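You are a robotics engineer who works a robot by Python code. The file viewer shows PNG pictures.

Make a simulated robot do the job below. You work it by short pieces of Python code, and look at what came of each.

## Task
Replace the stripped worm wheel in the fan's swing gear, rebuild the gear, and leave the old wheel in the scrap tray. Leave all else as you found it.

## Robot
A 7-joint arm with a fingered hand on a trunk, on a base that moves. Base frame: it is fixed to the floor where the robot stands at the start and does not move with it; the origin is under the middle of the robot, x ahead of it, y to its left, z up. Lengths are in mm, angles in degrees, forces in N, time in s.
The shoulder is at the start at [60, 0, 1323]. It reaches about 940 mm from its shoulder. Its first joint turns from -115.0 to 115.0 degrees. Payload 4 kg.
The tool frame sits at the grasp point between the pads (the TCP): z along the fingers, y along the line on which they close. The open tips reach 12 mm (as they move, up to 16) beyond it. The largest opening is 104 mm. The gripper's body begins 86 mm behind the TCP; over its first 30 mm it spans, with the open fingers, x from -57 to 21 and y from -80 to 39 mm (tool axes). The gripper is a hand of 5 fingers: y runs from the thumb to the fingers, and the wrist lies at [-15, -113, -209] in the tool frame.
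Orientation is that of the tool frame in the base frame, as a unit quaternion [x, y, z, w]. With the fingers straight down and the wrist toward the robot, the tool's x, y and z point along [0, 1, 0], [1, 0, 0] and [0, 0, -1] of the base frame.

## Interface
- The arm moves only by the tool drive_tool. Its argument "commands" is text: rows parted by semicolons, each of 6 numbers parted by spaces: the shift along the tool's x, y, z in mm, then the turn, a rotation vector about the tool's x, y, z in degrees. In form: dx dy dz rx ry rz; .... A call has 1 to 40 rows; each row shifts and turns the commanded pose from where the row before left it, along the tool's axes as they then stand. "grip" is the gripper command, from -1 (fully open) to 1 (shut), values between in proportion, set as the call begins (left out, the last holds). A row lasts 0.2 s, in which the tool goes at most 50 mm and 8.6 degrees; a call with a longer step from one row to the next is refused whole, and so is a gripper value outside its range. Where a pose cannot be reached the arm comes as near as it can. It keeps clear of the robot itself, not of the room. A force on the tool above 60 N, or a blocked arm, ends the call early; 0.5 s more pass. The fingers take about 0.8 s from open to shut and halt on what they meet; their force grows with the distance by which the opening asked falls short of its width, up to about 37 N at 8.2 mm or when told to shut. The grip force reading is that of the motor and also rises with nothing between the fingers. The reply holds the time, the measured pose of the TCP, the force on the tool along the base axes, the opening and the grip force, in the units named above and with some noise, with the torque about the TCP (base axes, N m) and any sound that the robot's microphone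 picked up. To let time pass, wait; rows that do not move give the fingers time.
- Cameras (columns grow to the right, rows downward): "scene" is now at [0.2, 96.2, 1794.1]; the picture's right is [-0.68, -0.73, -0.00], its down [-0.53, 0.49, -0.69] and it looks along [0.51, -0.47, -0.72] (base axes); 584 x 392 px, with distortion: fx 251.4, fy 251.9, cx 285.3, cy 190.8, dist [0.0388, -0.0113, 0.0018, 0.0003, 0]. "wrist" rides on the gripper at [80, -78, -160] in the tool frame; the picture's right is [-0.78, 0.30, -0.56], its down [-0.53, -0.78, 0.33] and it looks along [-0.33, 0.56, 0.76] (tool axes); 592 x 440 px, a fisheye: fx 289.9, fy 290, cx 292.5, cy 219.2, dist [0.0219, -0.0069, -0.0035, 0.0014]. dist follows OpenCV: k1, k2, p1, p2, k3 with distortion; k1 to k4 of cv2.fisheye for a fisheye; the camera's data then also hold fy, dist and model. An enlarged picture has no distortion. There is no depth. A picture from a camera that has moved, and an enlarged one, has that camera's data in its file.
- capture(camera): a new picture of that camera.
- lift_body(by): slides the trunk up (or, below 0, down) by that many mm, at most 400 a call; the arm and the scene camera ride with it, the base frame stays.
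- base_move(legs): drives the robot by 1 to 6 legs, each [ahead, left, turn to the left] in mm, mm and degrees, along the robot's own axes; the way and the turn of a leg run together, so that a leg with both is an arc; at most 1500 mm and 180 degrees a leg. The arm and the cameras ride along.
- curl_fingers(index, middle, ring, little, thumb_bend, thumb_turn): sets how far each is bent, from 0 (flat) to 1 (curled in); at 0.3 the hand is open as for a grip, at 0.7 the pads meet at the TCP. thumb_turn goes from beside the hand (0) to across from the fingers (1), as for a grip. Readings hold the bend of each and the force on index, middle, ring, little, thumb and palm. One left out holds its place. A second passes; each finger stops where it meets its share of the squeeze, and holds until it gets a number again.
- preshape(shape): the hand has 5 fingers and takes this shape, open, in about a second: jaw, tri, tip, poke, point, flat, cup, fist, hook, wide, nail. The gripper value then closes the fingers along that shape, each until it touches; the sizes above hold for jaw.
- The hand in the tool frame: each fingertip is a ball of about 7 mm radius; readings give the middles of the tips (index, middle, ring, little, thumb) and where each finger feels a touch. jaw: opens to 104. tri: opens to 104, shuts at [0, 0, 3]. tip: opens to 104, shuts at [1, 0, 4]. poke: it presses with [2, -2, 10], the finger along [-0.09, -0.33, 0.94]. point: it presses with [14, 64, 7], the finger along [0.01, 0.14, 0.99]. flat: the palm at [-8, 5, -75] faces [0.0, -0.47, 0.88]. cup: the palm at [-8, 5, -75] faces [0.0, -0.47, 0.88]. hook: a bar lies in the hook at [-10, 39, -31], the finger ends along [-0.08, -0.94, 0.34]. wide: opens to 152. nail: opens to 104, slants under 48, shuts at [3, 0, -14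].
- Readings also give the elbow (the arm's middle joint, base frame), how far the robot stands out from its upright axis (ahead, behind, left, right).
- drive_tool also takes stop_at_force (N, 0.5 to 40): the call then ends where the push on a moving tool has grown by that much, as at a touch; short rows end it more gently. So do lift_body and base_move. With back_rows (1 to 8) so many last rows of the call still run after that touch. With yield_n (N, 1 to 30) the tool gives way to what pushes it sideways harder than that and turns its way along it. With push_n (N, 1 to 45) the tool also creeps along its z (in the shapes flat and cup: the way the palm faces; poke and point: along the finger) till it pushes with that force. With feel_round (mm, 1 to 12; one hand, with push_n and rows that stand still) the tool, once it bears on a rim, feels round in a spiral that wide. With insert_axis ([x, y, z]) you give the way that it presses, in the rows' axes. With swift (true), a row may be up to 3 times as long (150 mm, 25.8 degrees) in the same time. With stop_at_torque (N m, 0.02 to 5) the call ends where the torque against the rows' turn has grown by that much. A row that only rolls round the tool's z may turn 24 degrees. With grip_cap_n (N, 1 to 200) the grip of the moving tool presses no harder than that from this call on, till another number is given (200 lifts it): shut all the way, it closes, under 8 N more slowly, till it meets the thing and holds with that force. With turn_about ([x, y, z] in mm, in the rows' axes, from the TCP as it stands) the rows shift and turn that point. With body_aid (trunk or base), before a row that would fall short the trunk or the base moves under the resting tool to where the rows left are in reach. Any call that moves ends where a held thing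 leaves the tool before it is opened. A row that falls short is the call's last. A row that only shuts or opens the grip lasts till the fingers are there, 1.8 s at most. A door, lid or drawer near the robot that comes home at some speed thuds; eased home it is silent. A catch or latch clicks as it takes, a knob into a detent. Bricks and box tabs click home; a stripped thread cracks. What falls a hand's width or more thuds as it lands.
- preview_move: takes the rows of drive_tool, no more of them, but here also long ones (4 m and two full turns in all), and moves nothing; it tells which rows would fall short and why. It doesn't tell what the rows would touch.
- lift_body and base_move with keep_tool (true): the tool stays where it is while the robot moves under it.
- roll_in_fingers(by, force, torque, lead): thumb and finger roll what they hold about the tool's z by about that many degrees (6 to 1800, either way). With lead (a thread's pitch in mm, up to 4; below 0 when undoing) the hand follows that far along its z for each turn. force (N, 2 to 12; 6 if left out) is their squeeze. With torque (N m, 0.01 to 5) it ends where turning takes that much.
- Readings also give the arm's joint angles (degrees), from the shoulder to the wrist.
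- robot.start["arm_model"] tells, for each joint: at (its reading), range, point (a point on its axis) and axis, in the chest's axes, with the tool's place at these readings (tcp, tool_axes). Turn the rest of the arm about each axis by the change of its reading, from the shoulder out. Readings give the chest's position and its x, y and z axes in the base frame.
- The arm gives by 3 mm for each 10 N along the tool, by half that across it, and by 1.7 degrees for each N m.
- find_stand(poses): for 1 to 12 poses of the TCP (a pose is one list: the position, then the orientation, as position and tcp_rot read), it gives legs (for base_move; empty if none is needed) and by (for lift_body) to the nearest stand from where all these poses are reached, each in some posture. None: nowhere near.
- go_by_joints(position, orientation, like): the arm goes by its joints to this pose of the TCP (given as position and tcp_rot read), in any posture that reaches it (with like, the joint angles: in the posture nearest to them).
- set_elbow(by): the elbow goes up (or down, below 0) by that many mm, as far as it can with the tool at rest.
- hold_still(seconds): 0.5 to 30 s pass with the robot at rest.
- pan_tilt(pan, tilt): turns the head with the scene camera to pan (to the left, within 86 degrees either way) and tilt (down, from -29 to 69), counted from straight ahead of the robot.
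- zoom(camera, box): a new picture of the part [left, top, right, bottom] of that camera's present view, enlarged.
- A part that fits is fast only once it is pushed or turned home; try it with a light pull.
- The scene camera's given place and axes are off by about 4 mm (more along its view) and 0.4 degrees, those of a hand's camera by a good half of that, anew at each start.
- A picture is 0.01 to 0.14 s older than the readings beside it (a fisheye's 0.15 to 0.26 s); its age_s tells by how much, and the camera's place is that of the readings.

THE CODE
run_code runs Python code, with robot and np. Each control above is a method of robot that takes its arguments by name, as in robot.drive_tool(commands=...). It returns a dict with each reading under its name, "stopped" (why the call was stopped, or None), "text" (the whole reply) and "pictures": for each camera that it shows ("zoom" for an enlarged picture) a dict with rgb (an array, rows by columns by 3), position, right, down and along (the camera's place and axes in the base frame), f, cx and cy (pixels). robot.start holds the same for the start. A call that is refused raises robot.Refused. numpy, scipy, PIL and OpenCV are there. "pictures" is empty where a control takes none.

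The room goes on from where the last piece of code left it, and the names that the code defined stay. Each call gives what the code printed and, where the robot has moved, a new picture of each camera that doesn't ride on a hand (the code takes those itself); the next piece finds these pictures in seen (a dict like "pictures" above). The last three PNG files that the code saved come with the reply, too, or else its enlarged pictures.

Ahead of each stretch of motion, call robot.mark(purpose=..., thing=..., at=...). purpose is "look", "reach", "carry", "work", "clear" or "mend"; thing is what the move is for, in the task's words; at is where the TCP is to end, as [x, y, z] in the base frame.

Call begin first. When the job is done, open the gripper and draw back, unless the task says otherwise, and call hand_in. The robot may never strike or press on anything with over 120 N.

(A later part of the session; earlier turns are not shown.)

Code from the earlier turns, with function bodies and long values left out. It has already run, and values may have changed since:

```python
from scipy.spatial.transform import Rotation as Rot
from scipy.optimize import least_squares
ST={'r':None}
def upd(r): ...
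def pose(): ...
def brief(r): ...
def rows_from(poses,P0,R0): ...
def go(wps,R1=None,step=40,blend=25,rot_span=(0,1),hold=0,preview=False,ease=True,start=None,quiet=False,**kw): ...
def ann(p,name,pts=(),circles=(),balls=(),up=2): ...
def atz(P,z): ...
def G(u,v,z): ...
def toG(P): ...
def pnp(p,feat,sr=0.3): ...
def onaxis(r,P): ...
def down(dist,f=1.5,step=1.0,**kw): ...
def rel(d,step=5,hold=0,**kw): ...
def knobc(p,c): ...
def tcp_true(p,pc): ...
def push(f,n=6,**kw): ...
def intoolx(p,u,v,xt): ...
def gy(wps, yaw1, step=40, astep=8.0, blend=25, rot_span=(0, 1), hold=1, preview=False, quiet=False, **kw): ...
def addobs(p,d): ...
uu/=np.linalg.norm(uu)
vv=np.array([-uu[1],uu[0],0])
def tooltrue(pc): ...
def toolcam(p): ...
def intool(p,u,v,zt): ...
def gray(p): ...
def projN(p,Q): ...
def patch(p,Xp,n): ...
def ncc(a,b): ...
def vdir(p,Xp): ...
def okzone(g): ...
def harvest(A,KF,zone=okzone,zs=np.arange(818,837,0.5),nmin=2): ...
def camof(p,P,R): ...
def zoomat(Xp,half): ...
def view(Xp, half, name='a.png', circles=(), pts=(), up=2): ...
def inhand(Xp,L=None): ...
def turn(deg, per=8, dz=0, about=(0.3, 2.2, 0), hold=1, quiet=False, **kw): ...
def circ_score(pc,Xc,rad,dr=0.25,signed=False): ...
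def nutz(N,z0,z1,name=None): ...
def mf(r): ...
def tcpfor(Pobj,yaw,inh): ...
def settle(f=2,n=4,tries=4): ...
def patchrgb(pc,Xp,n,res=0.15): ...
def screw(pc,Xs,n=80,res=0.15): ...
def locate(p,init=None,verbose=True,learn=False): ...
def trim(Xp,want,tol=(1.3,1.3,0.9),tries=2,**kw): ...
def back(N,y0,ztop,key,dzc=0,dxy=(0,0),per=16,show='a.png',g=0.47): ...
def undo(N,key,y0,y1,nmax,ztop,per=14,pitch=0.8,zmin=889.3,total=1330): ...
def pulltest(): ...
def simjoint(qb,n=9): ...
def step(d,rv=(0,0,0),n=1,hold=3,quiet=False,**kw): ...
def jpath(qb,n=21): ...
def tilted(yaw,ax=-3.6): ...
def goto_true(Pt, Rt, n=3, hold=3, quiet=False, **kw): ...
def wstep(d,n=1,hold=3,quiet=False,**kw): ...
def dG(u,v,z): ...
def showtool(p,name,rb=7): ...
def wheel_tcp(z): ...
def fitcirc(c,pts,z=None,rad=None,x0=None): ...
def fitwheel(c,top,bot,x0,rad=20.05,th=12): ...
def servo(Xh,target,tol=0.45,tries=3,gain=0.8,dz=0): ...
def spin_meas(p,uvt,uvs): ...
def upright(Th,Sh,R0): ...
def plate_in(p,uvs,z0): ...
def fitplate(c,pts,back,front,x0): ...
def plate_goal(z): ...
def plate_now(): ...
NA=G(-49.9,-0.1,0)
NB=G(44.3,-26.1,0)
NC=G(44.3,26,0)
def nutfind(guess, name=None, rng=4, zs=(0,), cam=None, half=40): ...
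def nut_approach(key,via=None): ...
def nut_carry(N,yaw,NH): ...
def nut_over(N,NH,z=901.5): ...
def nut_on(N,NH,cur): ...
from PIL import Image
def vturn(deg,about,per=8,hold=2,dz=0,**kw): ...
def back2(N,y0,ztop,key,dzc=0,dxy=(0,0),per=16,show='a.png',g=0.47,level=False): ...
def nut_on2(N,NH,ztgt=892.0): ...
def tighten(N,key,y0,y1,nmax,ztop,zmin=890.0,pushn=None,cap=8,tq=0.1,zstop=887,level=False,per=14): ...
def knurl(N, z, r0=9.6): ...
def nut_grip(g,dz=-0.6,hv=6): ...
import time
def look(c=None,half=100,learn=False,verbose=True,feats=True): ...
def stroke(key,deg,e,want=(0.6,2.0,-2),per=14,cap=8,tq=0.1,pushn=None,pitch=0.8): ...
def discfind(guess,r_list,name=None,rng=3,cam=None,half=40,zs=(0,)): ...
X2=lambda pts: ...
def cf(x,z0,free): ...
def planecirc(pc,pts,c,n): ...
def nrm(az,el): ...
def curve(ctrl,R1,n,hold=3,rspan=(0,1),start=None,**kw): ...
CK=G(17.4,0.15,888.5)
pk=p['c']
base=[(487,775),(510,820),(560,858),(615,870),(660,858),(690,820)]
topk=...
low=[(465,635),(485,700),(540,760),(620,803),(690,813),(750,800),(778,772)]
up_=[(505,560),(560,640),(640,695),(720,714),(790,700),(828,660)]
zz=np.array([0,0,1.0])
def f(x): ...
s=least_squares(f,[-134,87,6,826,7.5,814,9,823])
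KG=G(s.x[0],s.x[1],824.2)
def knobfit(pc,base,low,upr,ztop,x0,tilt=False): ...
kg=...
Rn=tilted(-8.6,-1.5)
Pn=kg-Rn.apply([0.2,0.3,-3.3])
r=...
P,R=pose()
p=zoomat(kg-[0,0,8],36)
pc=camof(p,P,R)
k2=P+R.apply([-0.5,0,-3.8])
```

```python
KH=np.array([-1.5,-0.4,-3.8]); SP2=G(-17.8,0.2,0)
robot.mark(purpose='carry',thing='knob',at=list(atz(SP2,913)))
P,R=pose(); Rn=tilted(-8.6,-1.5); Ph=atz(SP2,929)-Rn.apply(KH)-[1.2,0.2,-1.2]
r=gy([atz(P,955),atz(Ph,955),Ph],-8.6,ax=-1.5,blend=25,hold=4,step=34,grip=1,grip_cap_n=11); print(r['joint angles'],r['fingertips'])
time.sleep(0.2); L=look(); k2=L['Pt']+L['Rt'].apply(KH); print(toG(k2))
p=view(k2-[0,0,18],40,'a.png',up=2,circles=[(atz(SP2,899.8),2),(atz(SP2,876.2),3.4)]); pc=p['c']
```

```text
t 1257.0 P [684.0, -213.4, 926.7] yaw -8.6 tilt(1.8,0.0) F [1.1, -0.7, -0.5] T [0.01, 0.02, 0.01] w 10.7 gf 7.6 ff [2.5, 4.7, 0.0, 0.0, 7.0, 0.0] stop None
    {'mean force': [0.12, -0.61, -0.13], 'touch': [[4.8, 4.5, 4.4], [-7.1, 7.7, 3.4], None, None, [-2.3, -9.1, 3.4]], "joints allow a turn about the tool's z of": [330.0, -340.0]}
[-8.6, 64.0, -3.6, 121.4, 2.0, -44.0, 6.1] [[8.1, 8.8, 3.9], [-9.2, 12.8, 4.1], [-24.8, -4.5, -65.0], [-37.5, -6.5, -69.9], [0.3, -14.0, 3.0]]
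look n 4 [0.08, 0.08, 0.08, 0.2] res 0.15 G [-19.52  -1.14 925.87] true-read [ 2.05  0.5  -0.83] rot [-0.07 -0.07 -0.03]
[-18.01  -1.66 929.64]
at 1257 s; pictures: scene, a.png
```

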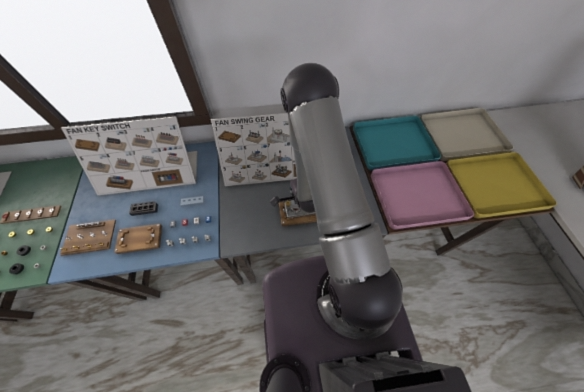

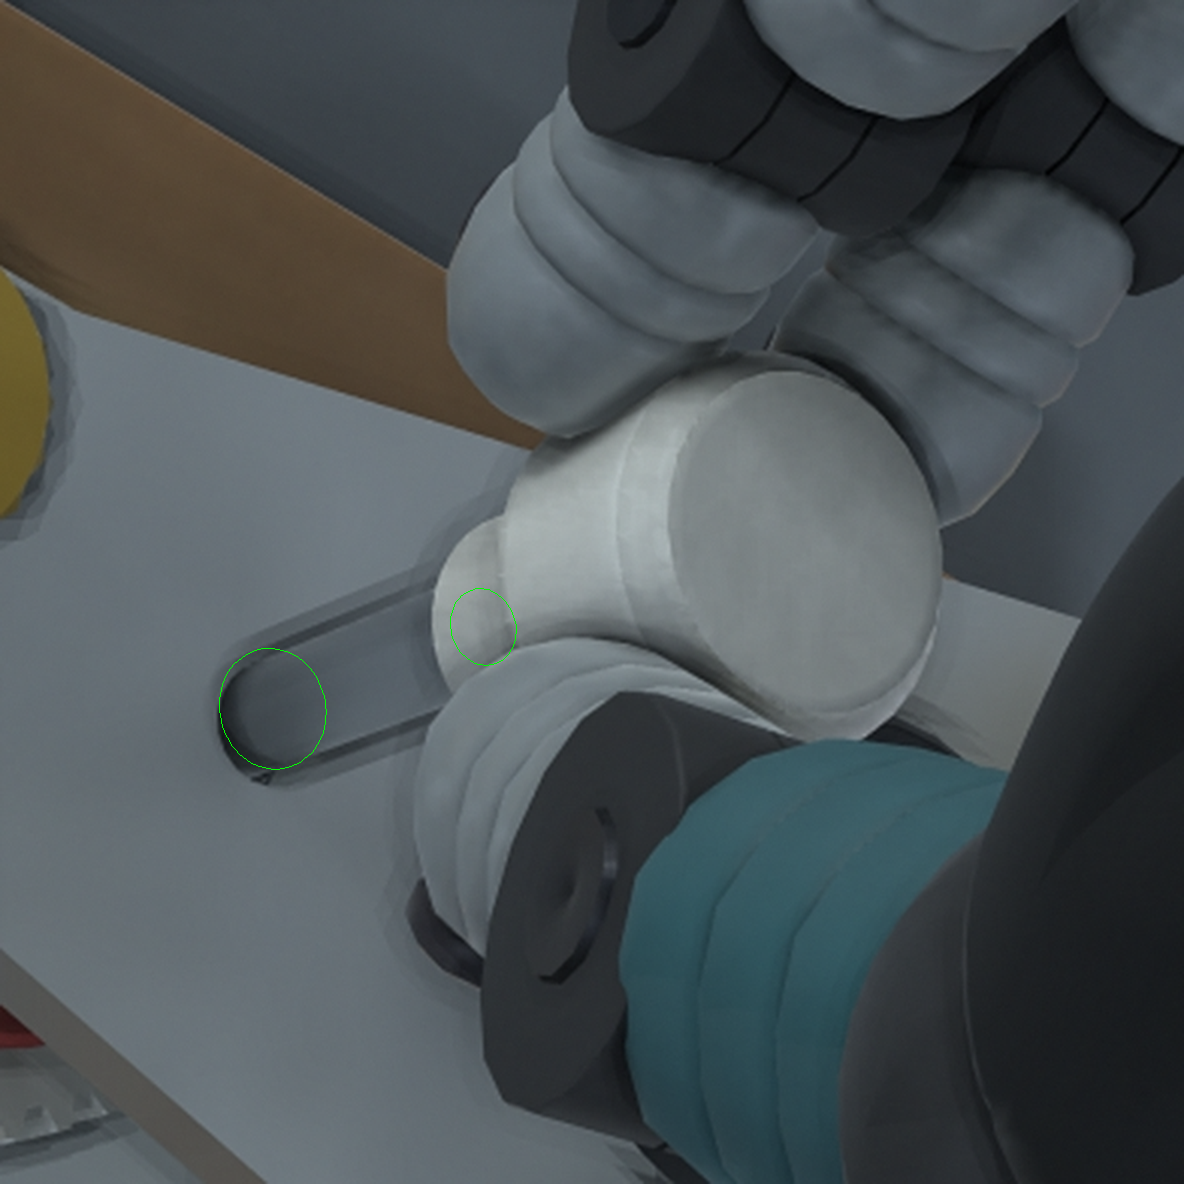

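```python
base=[(500,517),(465,540),(440,575),(432,620),(438,660),(452,692)]
low=[(535,447),(512,490),(502,540),(505,590),(517,640)]
upr=[(640,410),(620,465),(617,530),(625,595),(645,640),(750,352),(860,738),(905,700),(935,630)]
topf=[(790,372),(740,380),(695,420),(672,490),(678,570),(715,650),(770,703),(830,715),(890,685),(930,620),(940,540),(915,460),(860,395)]
for zt in (k2[2]-1,k2[2],k2[2]+1):
    def f(x):
        n=zz+x[2]*uu+x[3]*vv; n=n/np.linalg.norm(n); c=G(x[0],x[1],zt)
        return np.r_[planecirc(pc,base,c-23.8*n,n)-6.0,planecirc(pc,low,c-12.2*n,n)-9.5,planecirc(pc,upr,c-2.1*n,n)-9.5,planecirc(pc,topf,c,n)-x[4]]
    s=least_squares(f,[-18,-1.6,0,0,7.5]); x=s.x; print(round(zt,1),'top',x[:2].round(2),'tilt',np.degrees(x[2:4]).round(1),'bottom',(x[:2]-23.8*x[2:4]).round(2),x[4].round(2),np.abs(s.fun).max().round(2))
    if zt==k2[2]: KX=x.copy()
n=zz+KX[2]*uu+KX[3]*vv; c=G(KX[0],KX[1],k2[2])
ann(pc,'a.png',circles=[(c,KX[4]),(c-2.1*n,9.5),(c-12.2*n,9.5),(c-23.8*n,6)],up=1)
```

```text
928.6 top [-16.51  -0.84] tilt [2.1 0.1] bottom [-17.37  -0.89] 8.02 0.38
929.6 top [-17.02  -1.34] tilt [1.9 0. ] bottom [-17.8   -1.34] 7.95 0.43
930.6 top [-17.53  -1.84] tilt [ 1.7 -0.1] bottom [-18.22  -1.79] 7.89 0.47
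at 1257 s; pictures: a.png
```

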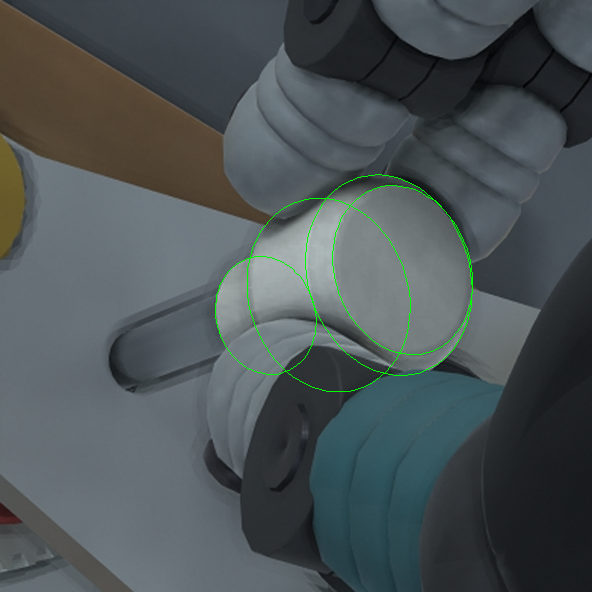

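```python
L=ST['L']; nk=n/np.linalg.norm(n); KB=L['Rt'].inv().apply(c-23.8*nk-L['Pt']); KT=L['Rt'].inv().apply(c-L['Pt'])
Rc=Rot.from_rotvec(np.cross(nk,zz)*0.75)*L['Rt']; bz=(c-23.8*nk)[2]
ps=[(G(-17.7,0.1,z)-Rc.apply(KB),Rc) for z in [bz-1.5,bz-3]+list(np.linspace(bz-4.2,893.4,8))]
r=upd(robot.drive_tool(commands=rows_from(ps+[ps[-1]]*3,L['Pt'],L['Rt']),stop_at_force=2.5)); brief(r)
time.sleep(0.3); L=look(); kb=L['Pt']+L['Rt'].apply(KB); kt=L['Pt']+L['Rt'].apply(KT); print(toG(kb),toG(kt))
p=view(kt-[0,0,18],40,'a.png',up=2,circles=[(kt,7.95),(kb,6),(atz(SP2,876.2),3.4)]); pc=p['c']
```

```text
t 1259.9 P [688.9, -213.6, 913.2] yaw -8.6 tilt(1.4,-1.2) F [0.3, -0.4, 1.3] T [-0.03, 0.0, -0.03] w 10.6 gf 10.6 ff [3.9, 6.6, 0.0, 0.1, 9.4, 0.0] stop None
    {'mean force': [-0.13, 0.06, 0.94], 'touch': [[5.3, 4.7, 4.7], [-6.7, 8.4, 2.5], None, None, [-1.9, -9.0, 2.8]], "joints allow a turn about the tool's z of": [330.0, -340.0]}
look n 4 [0.08, 0.08, 0.08, 0.2] res 0.17 G [-19.71   1.31 912.88] true-read [-0.4   0.52 -0.32] rot [-0.11  0.04 -0.05]
[-17.51   0.99 892.92] [-17.3    1.13 916.72]
at 1260 s; pictures: scene, a.png
```

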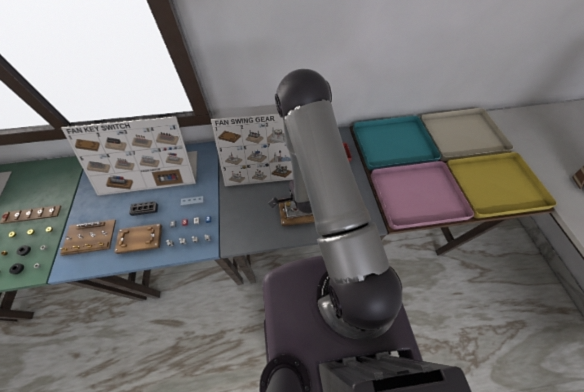

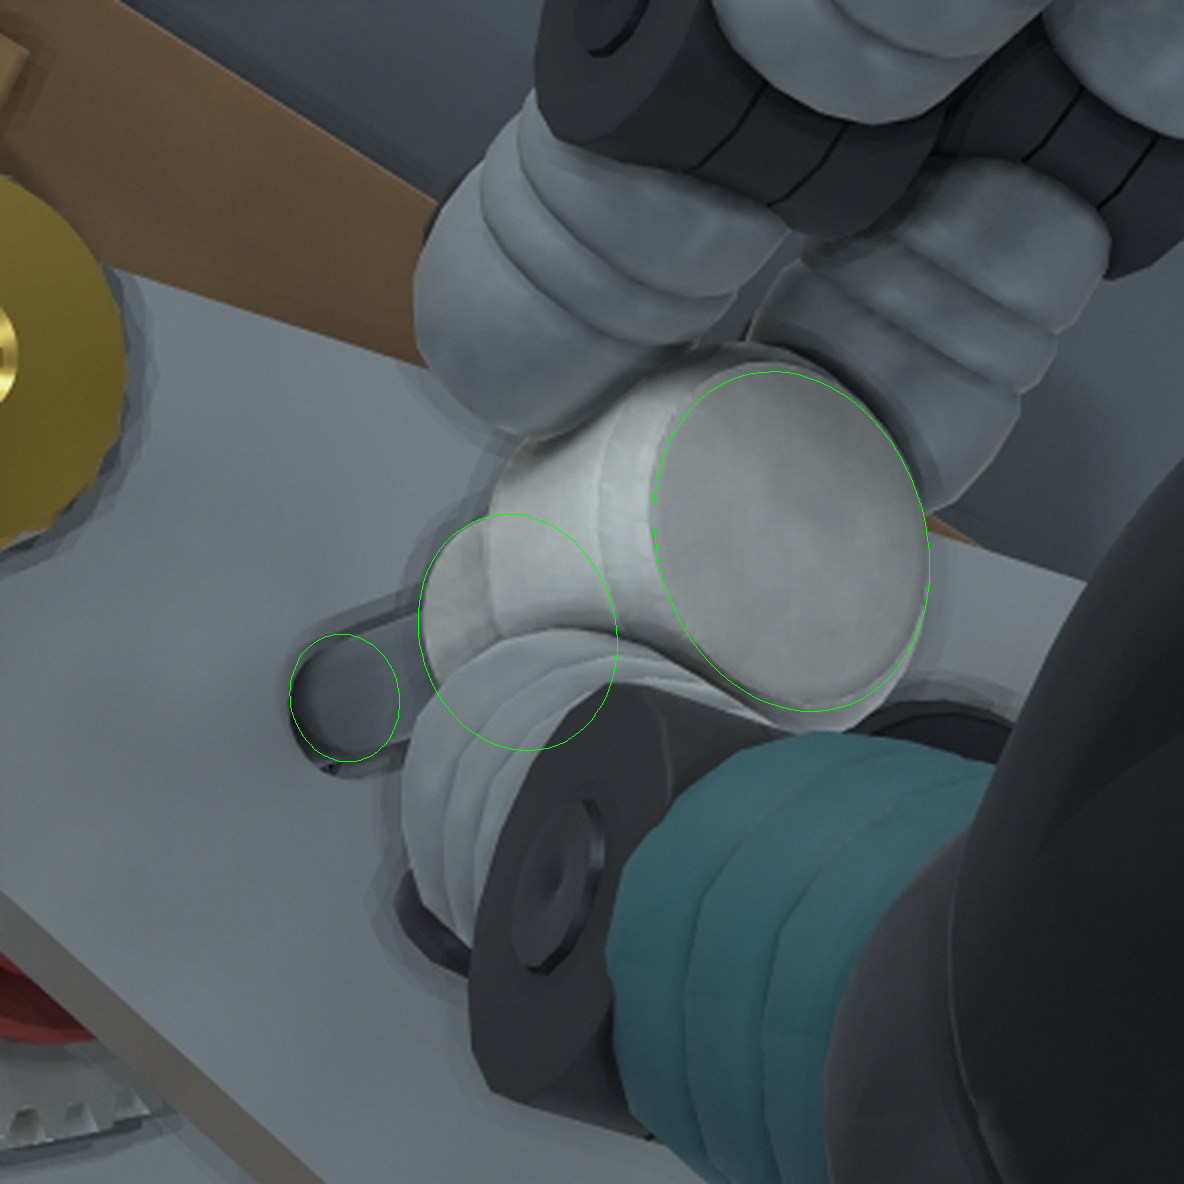

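```python
P,R=pose(); robot.mark(purpose='work',thing='knob',at=list(P-[0,0,2]))
d=R.inv().apply([0,0,-0.7])
r=upd(robot.drive_tool(commands='; '.join(['%.3f %.3f %.3f 0 0 0'%tuple(d)]*7+['0 0 0 0 0 0']*3),stop_at_force=9)); brief(r); print(r['fingertips'])
time.sleep(0.3); L=look(); kt=G(-17.5,0.5,916.8); print(inhand(kt))
p=view(kt-[0,0,18],40,'a.png',up=2,circles=[(kt,7.95),(kt-[0,0,23.8],6),(atz(SP2,876.2),3.4)]); pc=p['c']
```

```text
t 1262.1 P [687.7, -213.3, 910.7] yaw -8.6 tilt(1.4,-1.3) F [-1.8, 0.4, 6.7] T [0.01, -0.01, -0.01] w 12.4 gf 10.6 ff [3.4, 6.6, 0.0, 0.0, 11.0, 0.0] stop None
    {'mean force': [-1.9, -0.06, 7.06], 'touch': [[4.1, 4.7, 4.0], [-7.6, 7.4, 2.4], None, None, [-2.3, -8.3, 3.3]], "joints allow a turn about the tool's z of": [330.0, -340.0], 'heard': 'snap'}
[[8.4, 7.5, 3.6], [-9.5, 11.7, 3.4], [-24.8, -4.5, -65.0], [-37.5, -6.5, -69.9], [0.1, -14.2, 2.0]]
look n 4 [0.08, 0.08, 0.08, 0.2] res 0.15 G [-19.93   1.55 910.51] true-read [ 1.07  0.4  -0.19] rot [-0.13  0.03 -0.05]
[-2.56 -0.87 -6.26]
at 1262 s; pictures: scene, a.png
```

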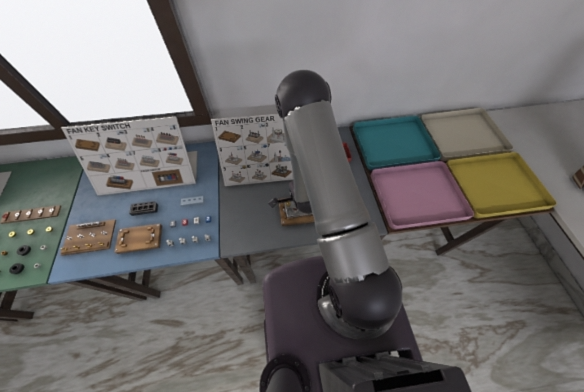

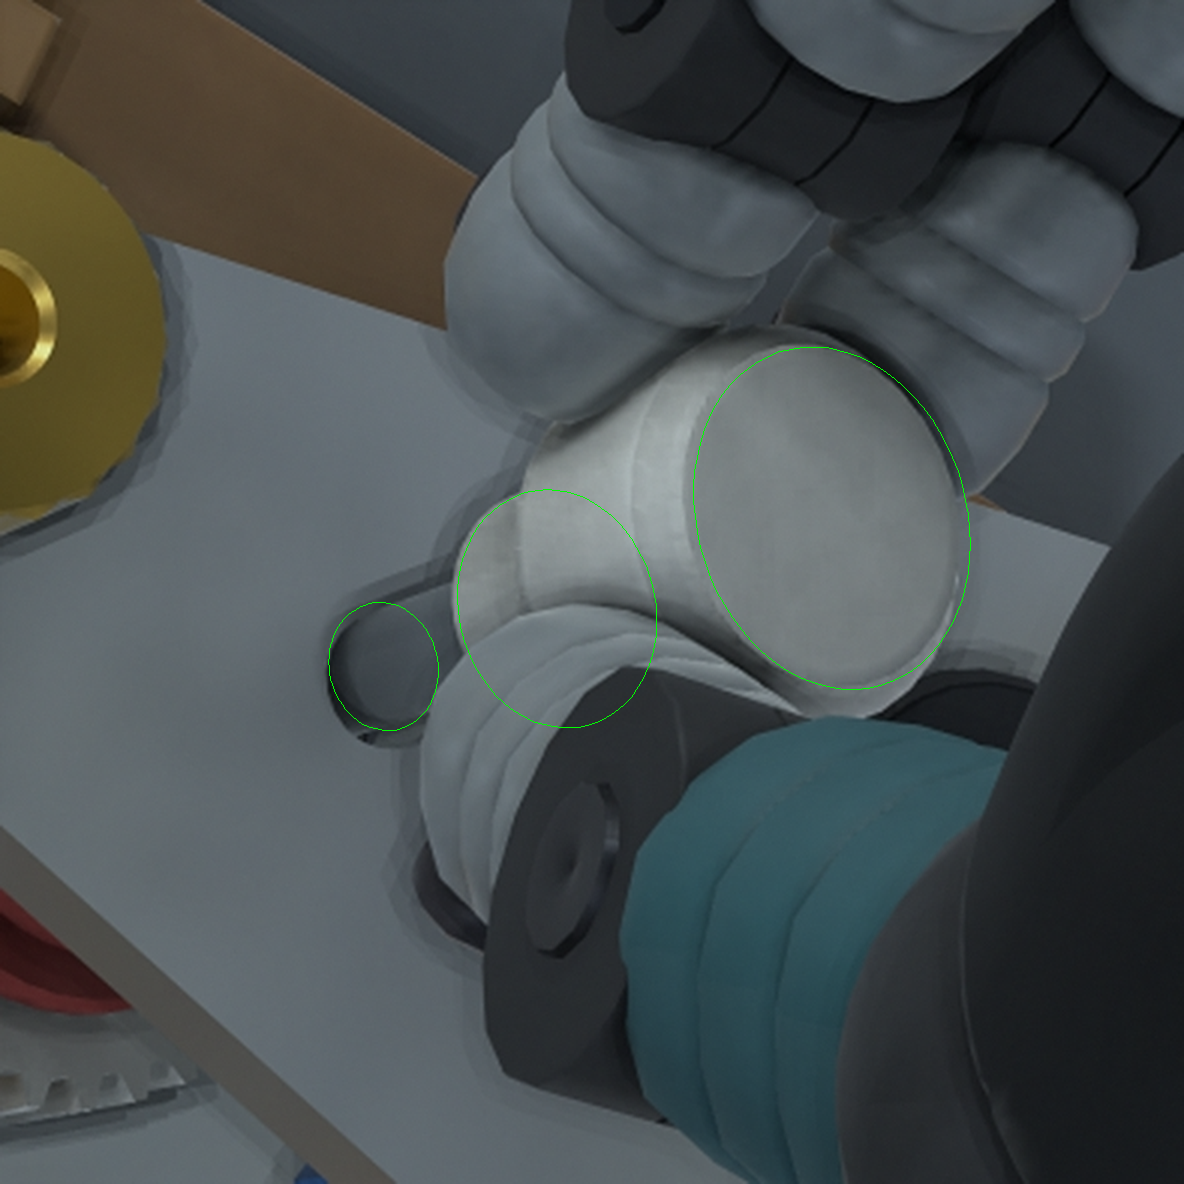

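```python
r=wstep(dG(0,-0.4,3.8),n=3,hold=3)
F0=mf(r)[2]
if F0>-2:
    P,R=pose(); d=R.inv().apply([0,0,0.5])
    r=upd(robot.drive_tool(commands='; '.join(['%.3f %.3f %.3f 0 0 0'%tuple(d)]*int(np.clip(round((F0+2.5)*0.7/0.5),2,7))+['0 0 0 0 0 0']*4),stop_at_force=float(np.clip(F0+3.5,2.5,7)))); brief(r)
time.sleep(0.3); L=look(); print(inhand(kt))
p=view(kt-[0,0,18],40,'a.png',up=2,circles=[(kt,7.95),(kt-[0,0,23.8],6),(atz(SP2,876.2),3.4)]); pc=p['c']
```

```text
t 1263.4 P [687.9, -212.7, 912.4] yaw -8.6 tilt(1.2,-1.2) F [-0.5, -0.6, -0.6] T [0.01, -0.03, -0.01] w 12.3 gf 10.4 ff [3.5, 6.5, 0.0, 0.0, 9.2, 0.0] stop None
    {'mean force': [-0.53, 0.15, -0.71], 'touch': [[5.7, 4.7, 3.9], [-8.1, 8.1, 3.1], None, None, [-2.2, -7.7, 2.5]], "joints allow a turn about the tool's z of": [330.0, -340.0]}
t 1265.0 P [687.0, -213.9, 913.6] yaw -8.6 tilt(1.2,-1.2) F [-0.8, 0.2, -2.0] T [-0.01, 0.02, 0.02] w 9.8 gf 10.1 ff [3.6, 6.4, 0.0, 0.0, 9.5, 0.0] stop None
    {'mean force': [-0.41, -0.07, -1.32], 'touch': [[5.3, 4.8, 4.0], [-7.5, 9.1, 3.7], None, None, [-1.5, -8.8, 3.3]], "joints allow a turn about the tool's z of": [330.0, -340.0]}
look n 4 [0.08, 0.08, 0.08, 0.2] res 0.29 G [-19.66   1.26 913.25] true-read [ 1.44  0.77 -0.35] rot [-0.12 -0.07 -0.06]
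[-2.23 -0.66 -3.52]
at 1265 s; pictures: scene, a.png
```

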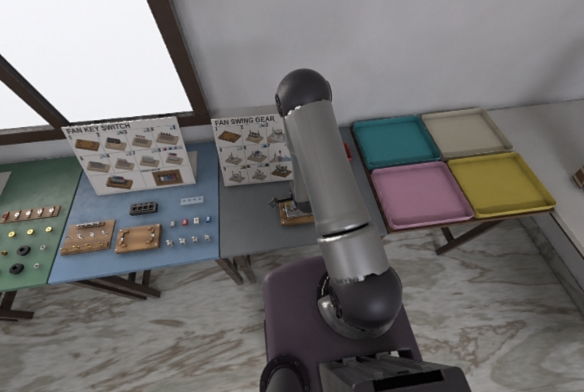

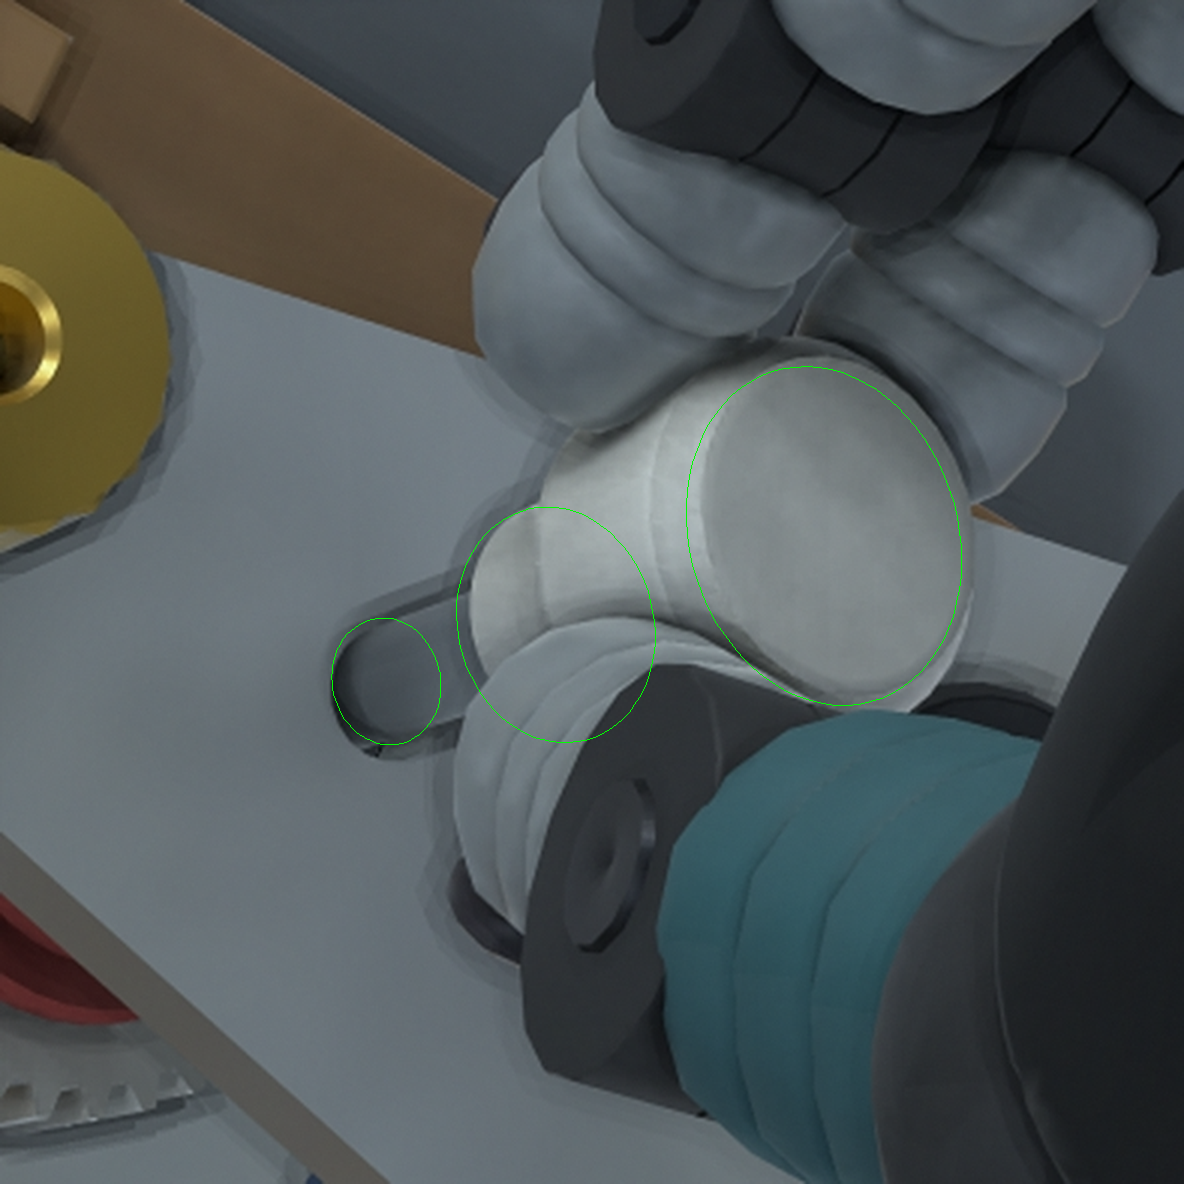

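```python
P,R=pose(); d=R.inv().apply([0,0,0.4])
r=upd(robot.drive_tool(commands='; '.join(['%.3f %.3f %.3f 0 0 0'%tuple(d)]*3+['0 0 0 0 0 0']*4),stop_at_force=2.8)); brief(r)
time.sleep(0.3); L=look(); print(inhand(kt))
p=view(kt-[0,0,18],40,'a.png',up=2,circles=[(kt,7.95),(kt-[0,0,23.8],6),(atz(SP2,876.2),3.4)]); pc=p['c']
```

```text
t 1266.6 P [686.8, -214.0, 914.0] yaw -8.6 tilt(1.2,-1.2) F [-0.2, -0.2, -2.9] T [0.01, -0.02, 0.0] w 9.3 gf 10.5 ff [2.7, 6.7, 0.0, 0.1, 8.8, 0.0] stop None
    {'mean force': [-0.38, -0.26, -3.02], 'touch': [[4.3, 5.5, 3.7], [-8.1, 9.3, 4.0], None, None, [-1.9, -9.0, 2.9]], "joints allow a turn about the tool's z of": [330.0, -340.0]}
look n 4 [0.08, 0.08, 0.08, 0.2] res 0.26 G [-19.62   1.01 913.61] true-read [ 1.39  0.87 -0.39] rot [-0.14 -0.1  -0.05]
[-2.18 -0.42 -3.16]
at 1267 s; pictures: scene, a.png
```

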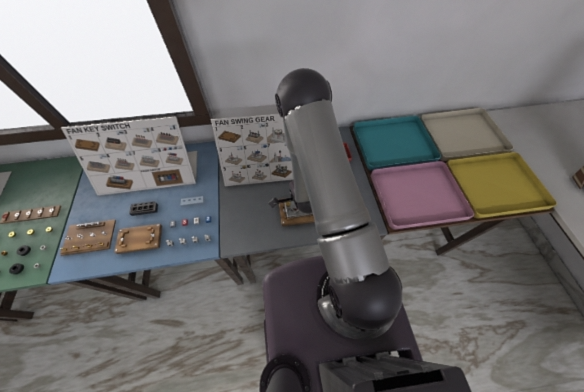

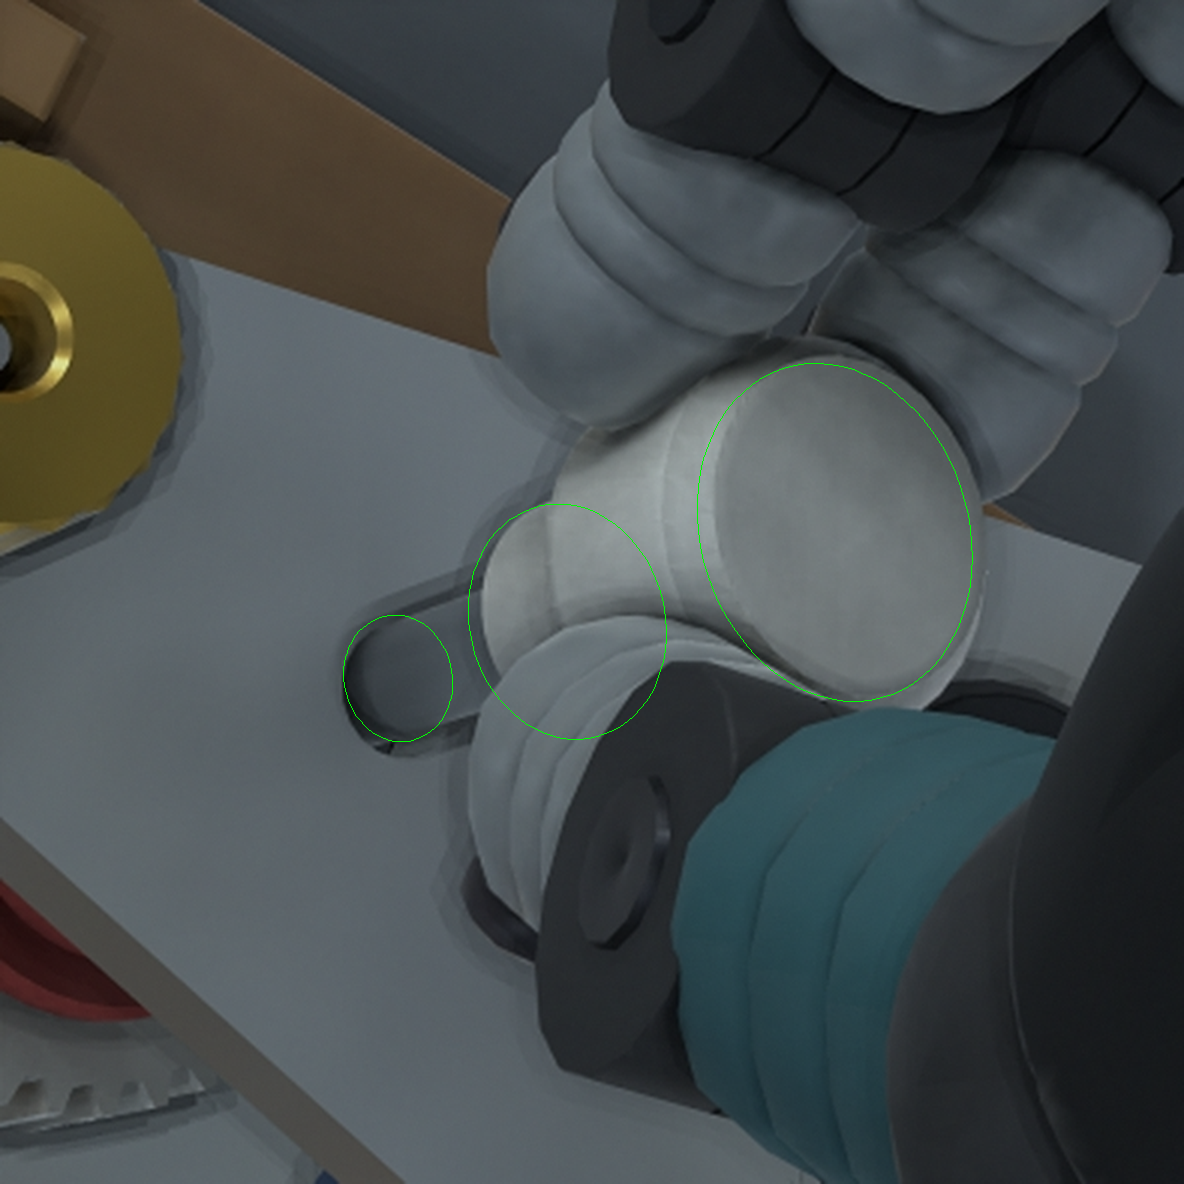

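```python
r=wstep(dG(0,-0.4,-4.4),n=3,hold=2)
P,R=pose(); robot.mark(purpose='clear',thing='knob',at=list(G(40,-110,1020)))
r=upd(robot.drive_tool(commands='0 0 0 0 0 0',grip=0.3)); brief(r)
time.sleep(0.3); L=look()
p=view(kt-[0,0,18],40,'a.png',up=2,circles=[(kt,7.95),(kt-[0,0,23.8],6),(atz(SP2,876.2),3.4)]); pc=p['c']
```

```text
t 1267.7 P [687.3, -213.4, 912.3] yaw -8.6 tilt(1.4,-1.2) F [-2.3, -0.5, 6.1] T [-0.03, -0.01, -0.01] w 8.9 gf 11.0 ff [2.2, 8.0, 0.1, 0.1, 11.6, 0.1] stop None
    {'mean force': [-2.2, -0.4, 5.34], 'touch': [[5.7, 5.6, 3.9], [-6.8, 9.1, 3.8], None, None, [-2.3, -8.6, 2.9]], "joints allow a turn about the tool's z of": [330.0, -340.0]}
t 1270.2 P [686.5, -213.8, 913.9] yaw -8.6 tilt(1.4,-1.3) F [0.1, 0.3, 0.6] T [-0.03, -0.05, 0.02] w 36.2 gf 0.0 ff [0.1, 0.0, 0.0, 0.1, 0.0, 0.0] stop None
    {'mean force': [-0.14, 0.12, -0.01], "joints allow a turn about the tool's z of": [330.0, -340.0]}
look n 3 [0.08, 0.08, 0.08] res 0.03 G [-19.66   1.06 912.26] true-read [ 1.75  0.71 -1.64] rot [-0.14  0.07 -0.05]
at 1270 s; pictures: scene, a.png
```

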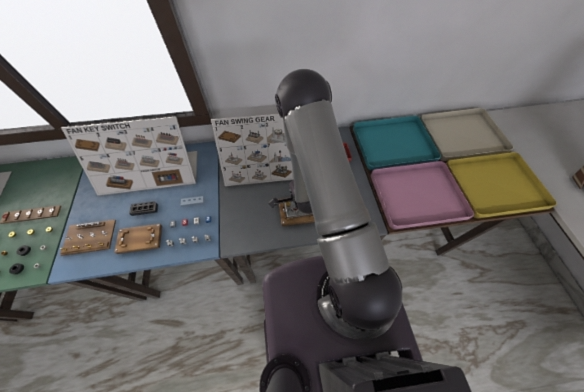

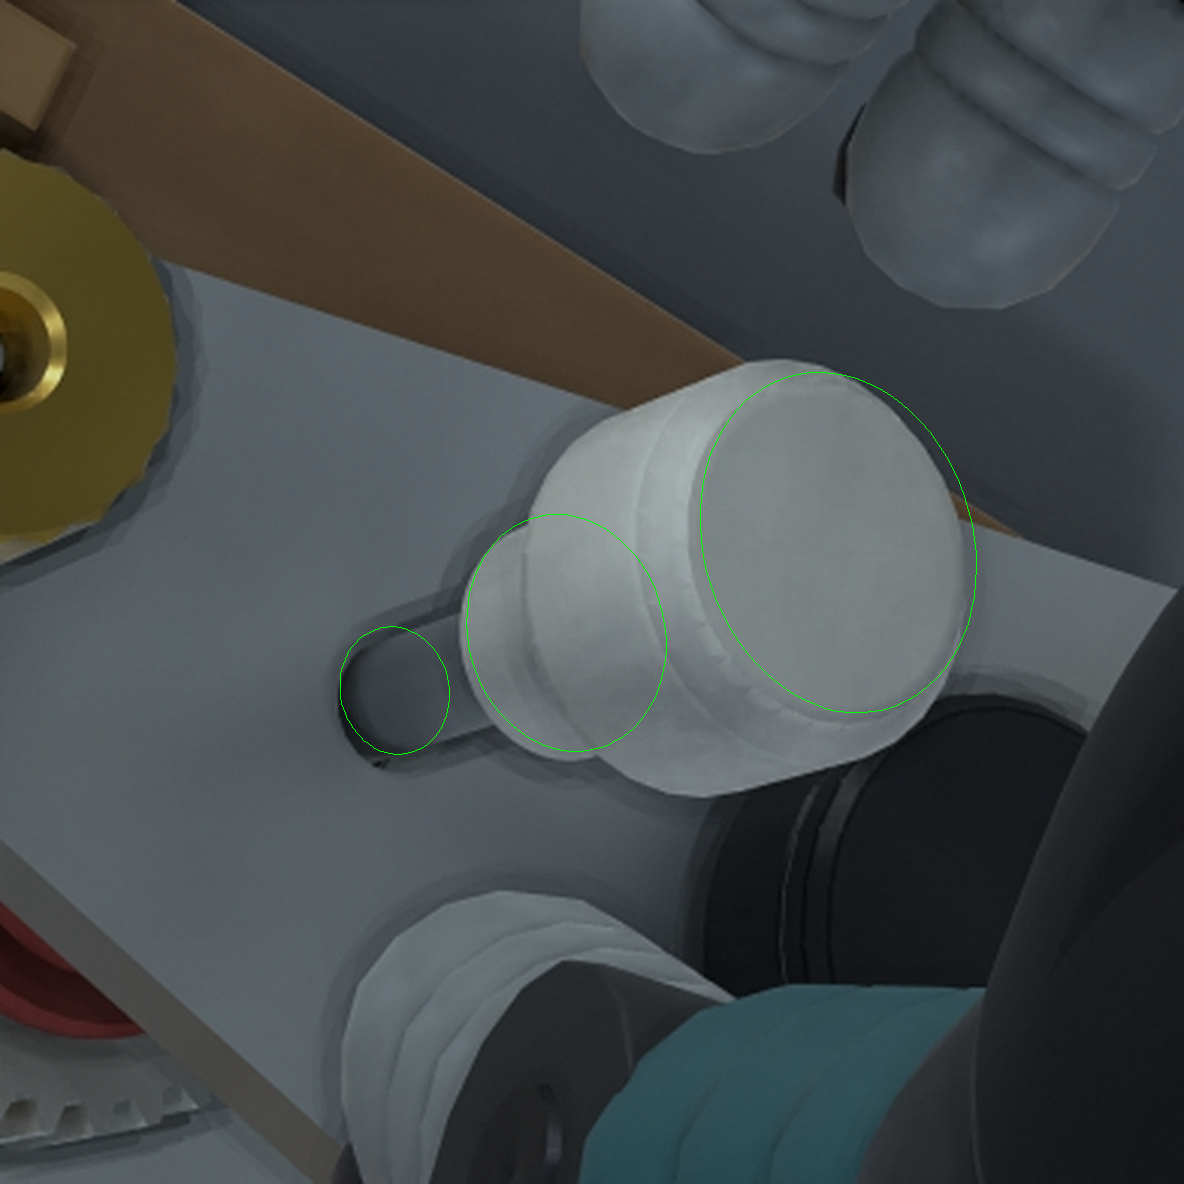

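```python
P,R=pose(); Pe=G(50,-160,985)
robot.mark(purpose='clear',thing='swing gear',at=list(Pe))
wps=[atz(P,985),Pe]
gy(wps,-8.6,ax=-8,blend=40,hold=3,step=36,rot_span=(0.3,1),preview=True)
r=gy(wps,-8.6,ax=-8,blend=40,hold=3,step=36,rot_span=(0.3,1),grip=-1)
time.sleep(0.4); L=look()
Image.fromarray(robot.capture(camera='wrist')['pictures']['wrist']['rgb']).resize((1184,880),Image.LANCZOS).save('a.png')
p=view(G(0,0,865),55,'b.png',up=2)
p=robot.zoom(camera='scene',box=[215,110,385,240])['pictures']['zoom']; ann(p,'c.png',up=2)
```

```text
12 would fall short: row 7, 8, 9 (row 7: the arm would meet the robot's body; short by 4.0 mm and 0.0 degrees; the last pose is in reach with the trunk moved by -300.0 mm; with body_aid the robot looks for a place from which the rows are in reach)
fingertips at the last pose, as now bent (base frame): [[545.0, -253.0, 981.0], [544.0, -270.0, 981.0], [501.0, -281.0, 1035.0], [497.0, -292.0, 1043.0], [493.0, -254.0, 975.0]]
t 1272.2 P [560.5, -246.6, 982.7] yaw -8.6 tilt(6.7,-1.2) F [0.6, -0.5, 0.8] T [0.04, 0.01, -0.02] w 97.7 gf 0.0 ff [0.0, 0.0, 0.1, 0.0, 0.0, 0.0] stop None
    {'out of reach, approached as far as the arm can': "row 7 (row 7: the arm would meet the robot's body; short by 5.0 mm and 0.0 degrees)", "joints allow a turn about the tool's z of": [340.0, -330.0]}
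look n 5 [0.08, 0.08, 0.08, 0.2, 0.2] res 0.36 G [  33.19 -119.74  981.99] true-read [ 0.44 -0.84 -0.71] rot [ 0.01  0.13 -0.09]
at 1280 s; pictures: scene, a.png, b.png, c.png
```

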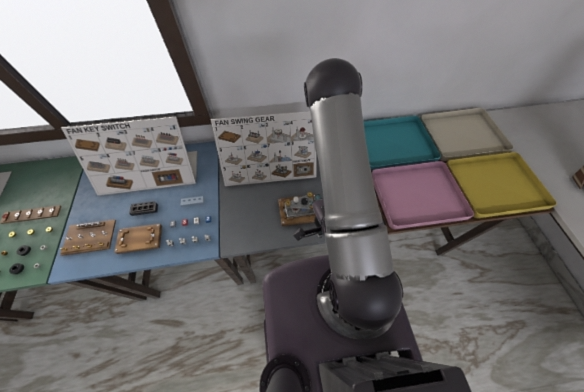

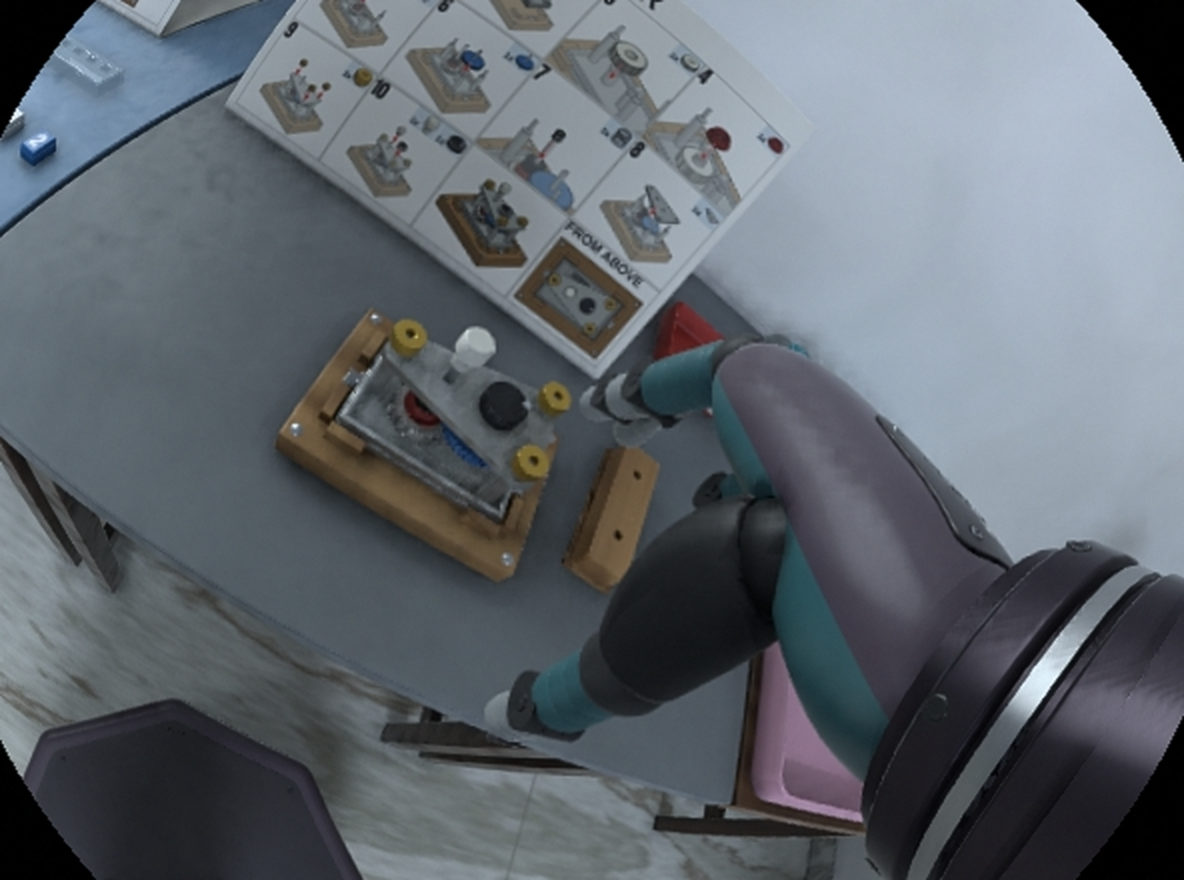

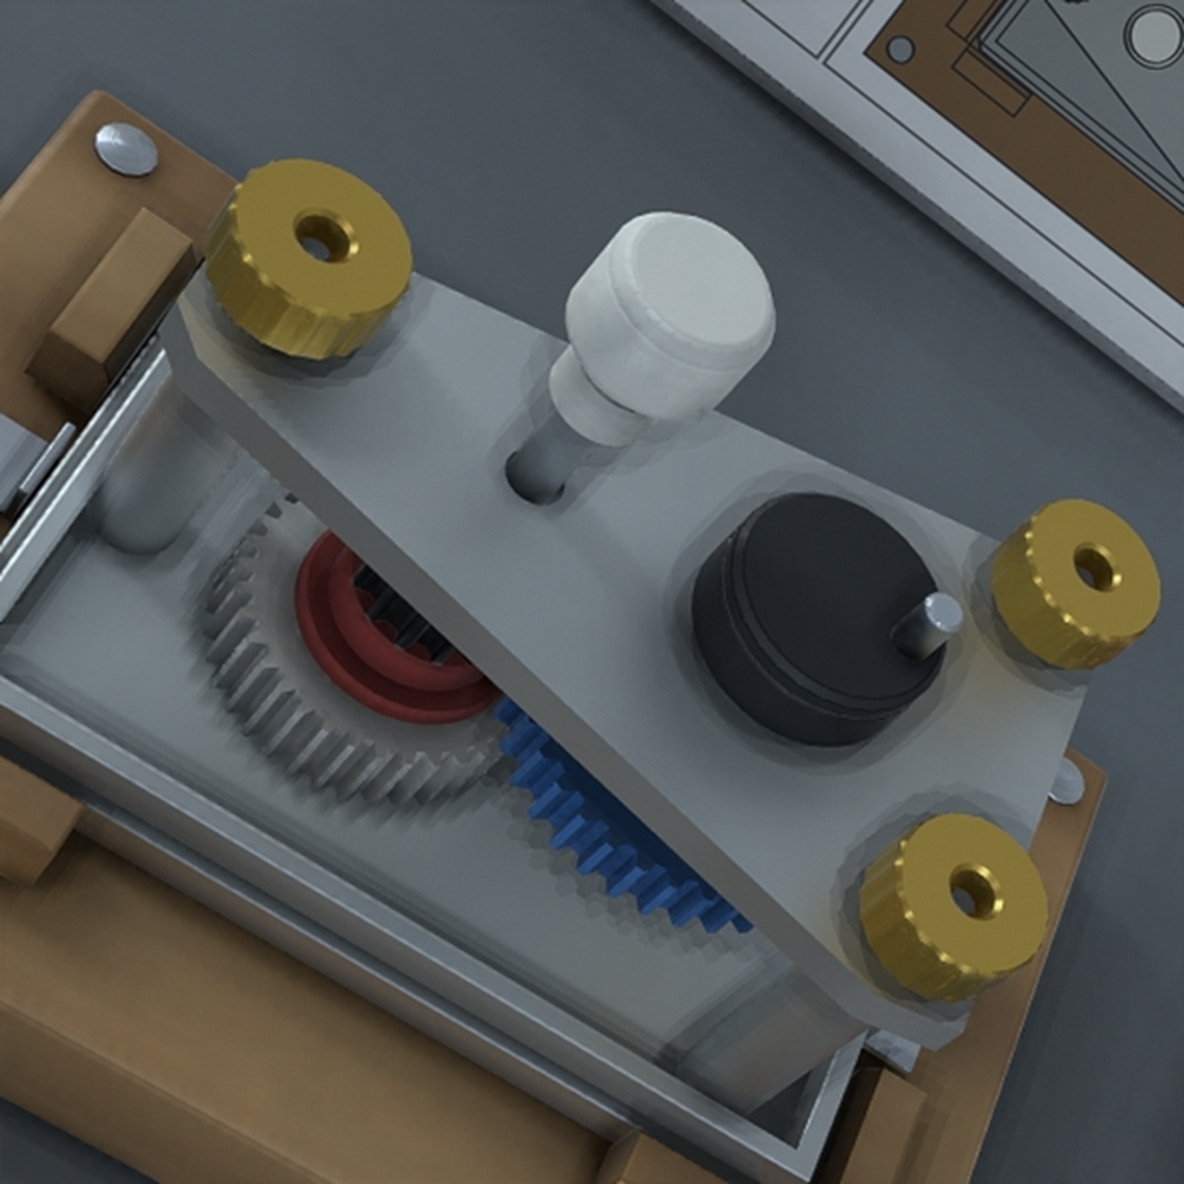

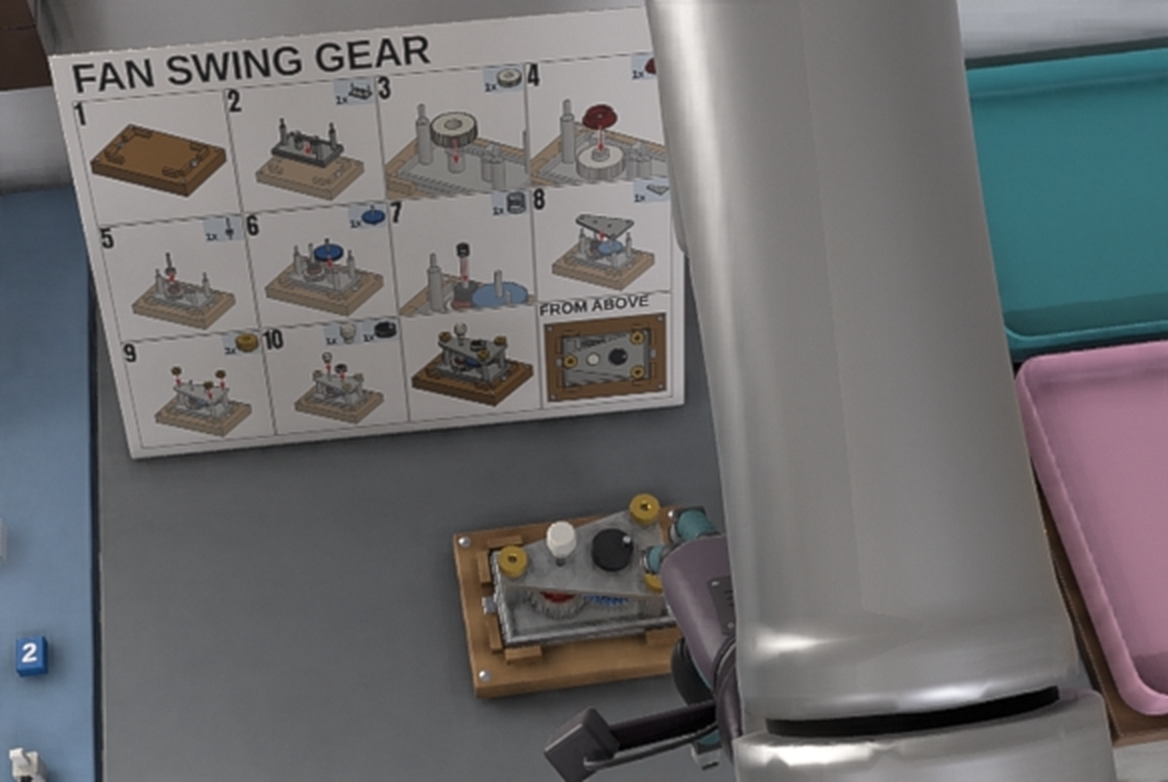

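```python
r=upd(robot.hold_still(seconds=1.0)); brief(r); print(r['joint angles'])
L=look()
print('A',nutz(NA,887,892),'B',nutz(NB,887,892),'C',nutz(NC,887,892))
p=view(G(0,0,890),50,'a.png',up=2,circles=[(G(-17.7,0.2,916.7),7.6),(G(-17.7,0.2,892.9),6),(CK,13.1),(atz(NA,889.4),9.35),(atz(NB,889.3),9.35),(atz(NC,889.4),9.35)])
p=robot.zoom(camera='wrist',box=[310,130,410,230])['pictures']['zoom']; ann(p,'b.png',up=1)
Image.fromarray(robot.capture(camera='scene')['pictures']['scene']['rgb']).resize((1168,784),Image.LANCZOS).save('c.png')
```

```text
t 1283.4 P [559.8, -247.3, 982.9] yaw -8.6 tilt(6.7,-1.2) F [-0.8, -0.1, -1.2] T [-0.04, -0.03, 0.01] w 97.7 gf 0.0 ff [0.0, 0.0, 0.0, 0.0, 0.1, 0.1] stop None
    {'mean force': [-0.36, -0.13, 0.08]}
[-1.1, 63.5, -8.6, 145.0, -7.8, -72.6, 5.4]
look n 5 [0.08, 0.08, 0.08, 0.2, 0.2] res 0.35 G [  33.22 -119.78  981.92] true-read [ 1.1  -0.16 -0.98] rot [ 0.01  0.11 -0.09]
A [7.32, 890.0, -0.2] B [7.73, 889.6, -0.2] C [7.47, 889.5, -0.2]
at 1294 s; pictures: scene, a.png, b.png, c.png
```

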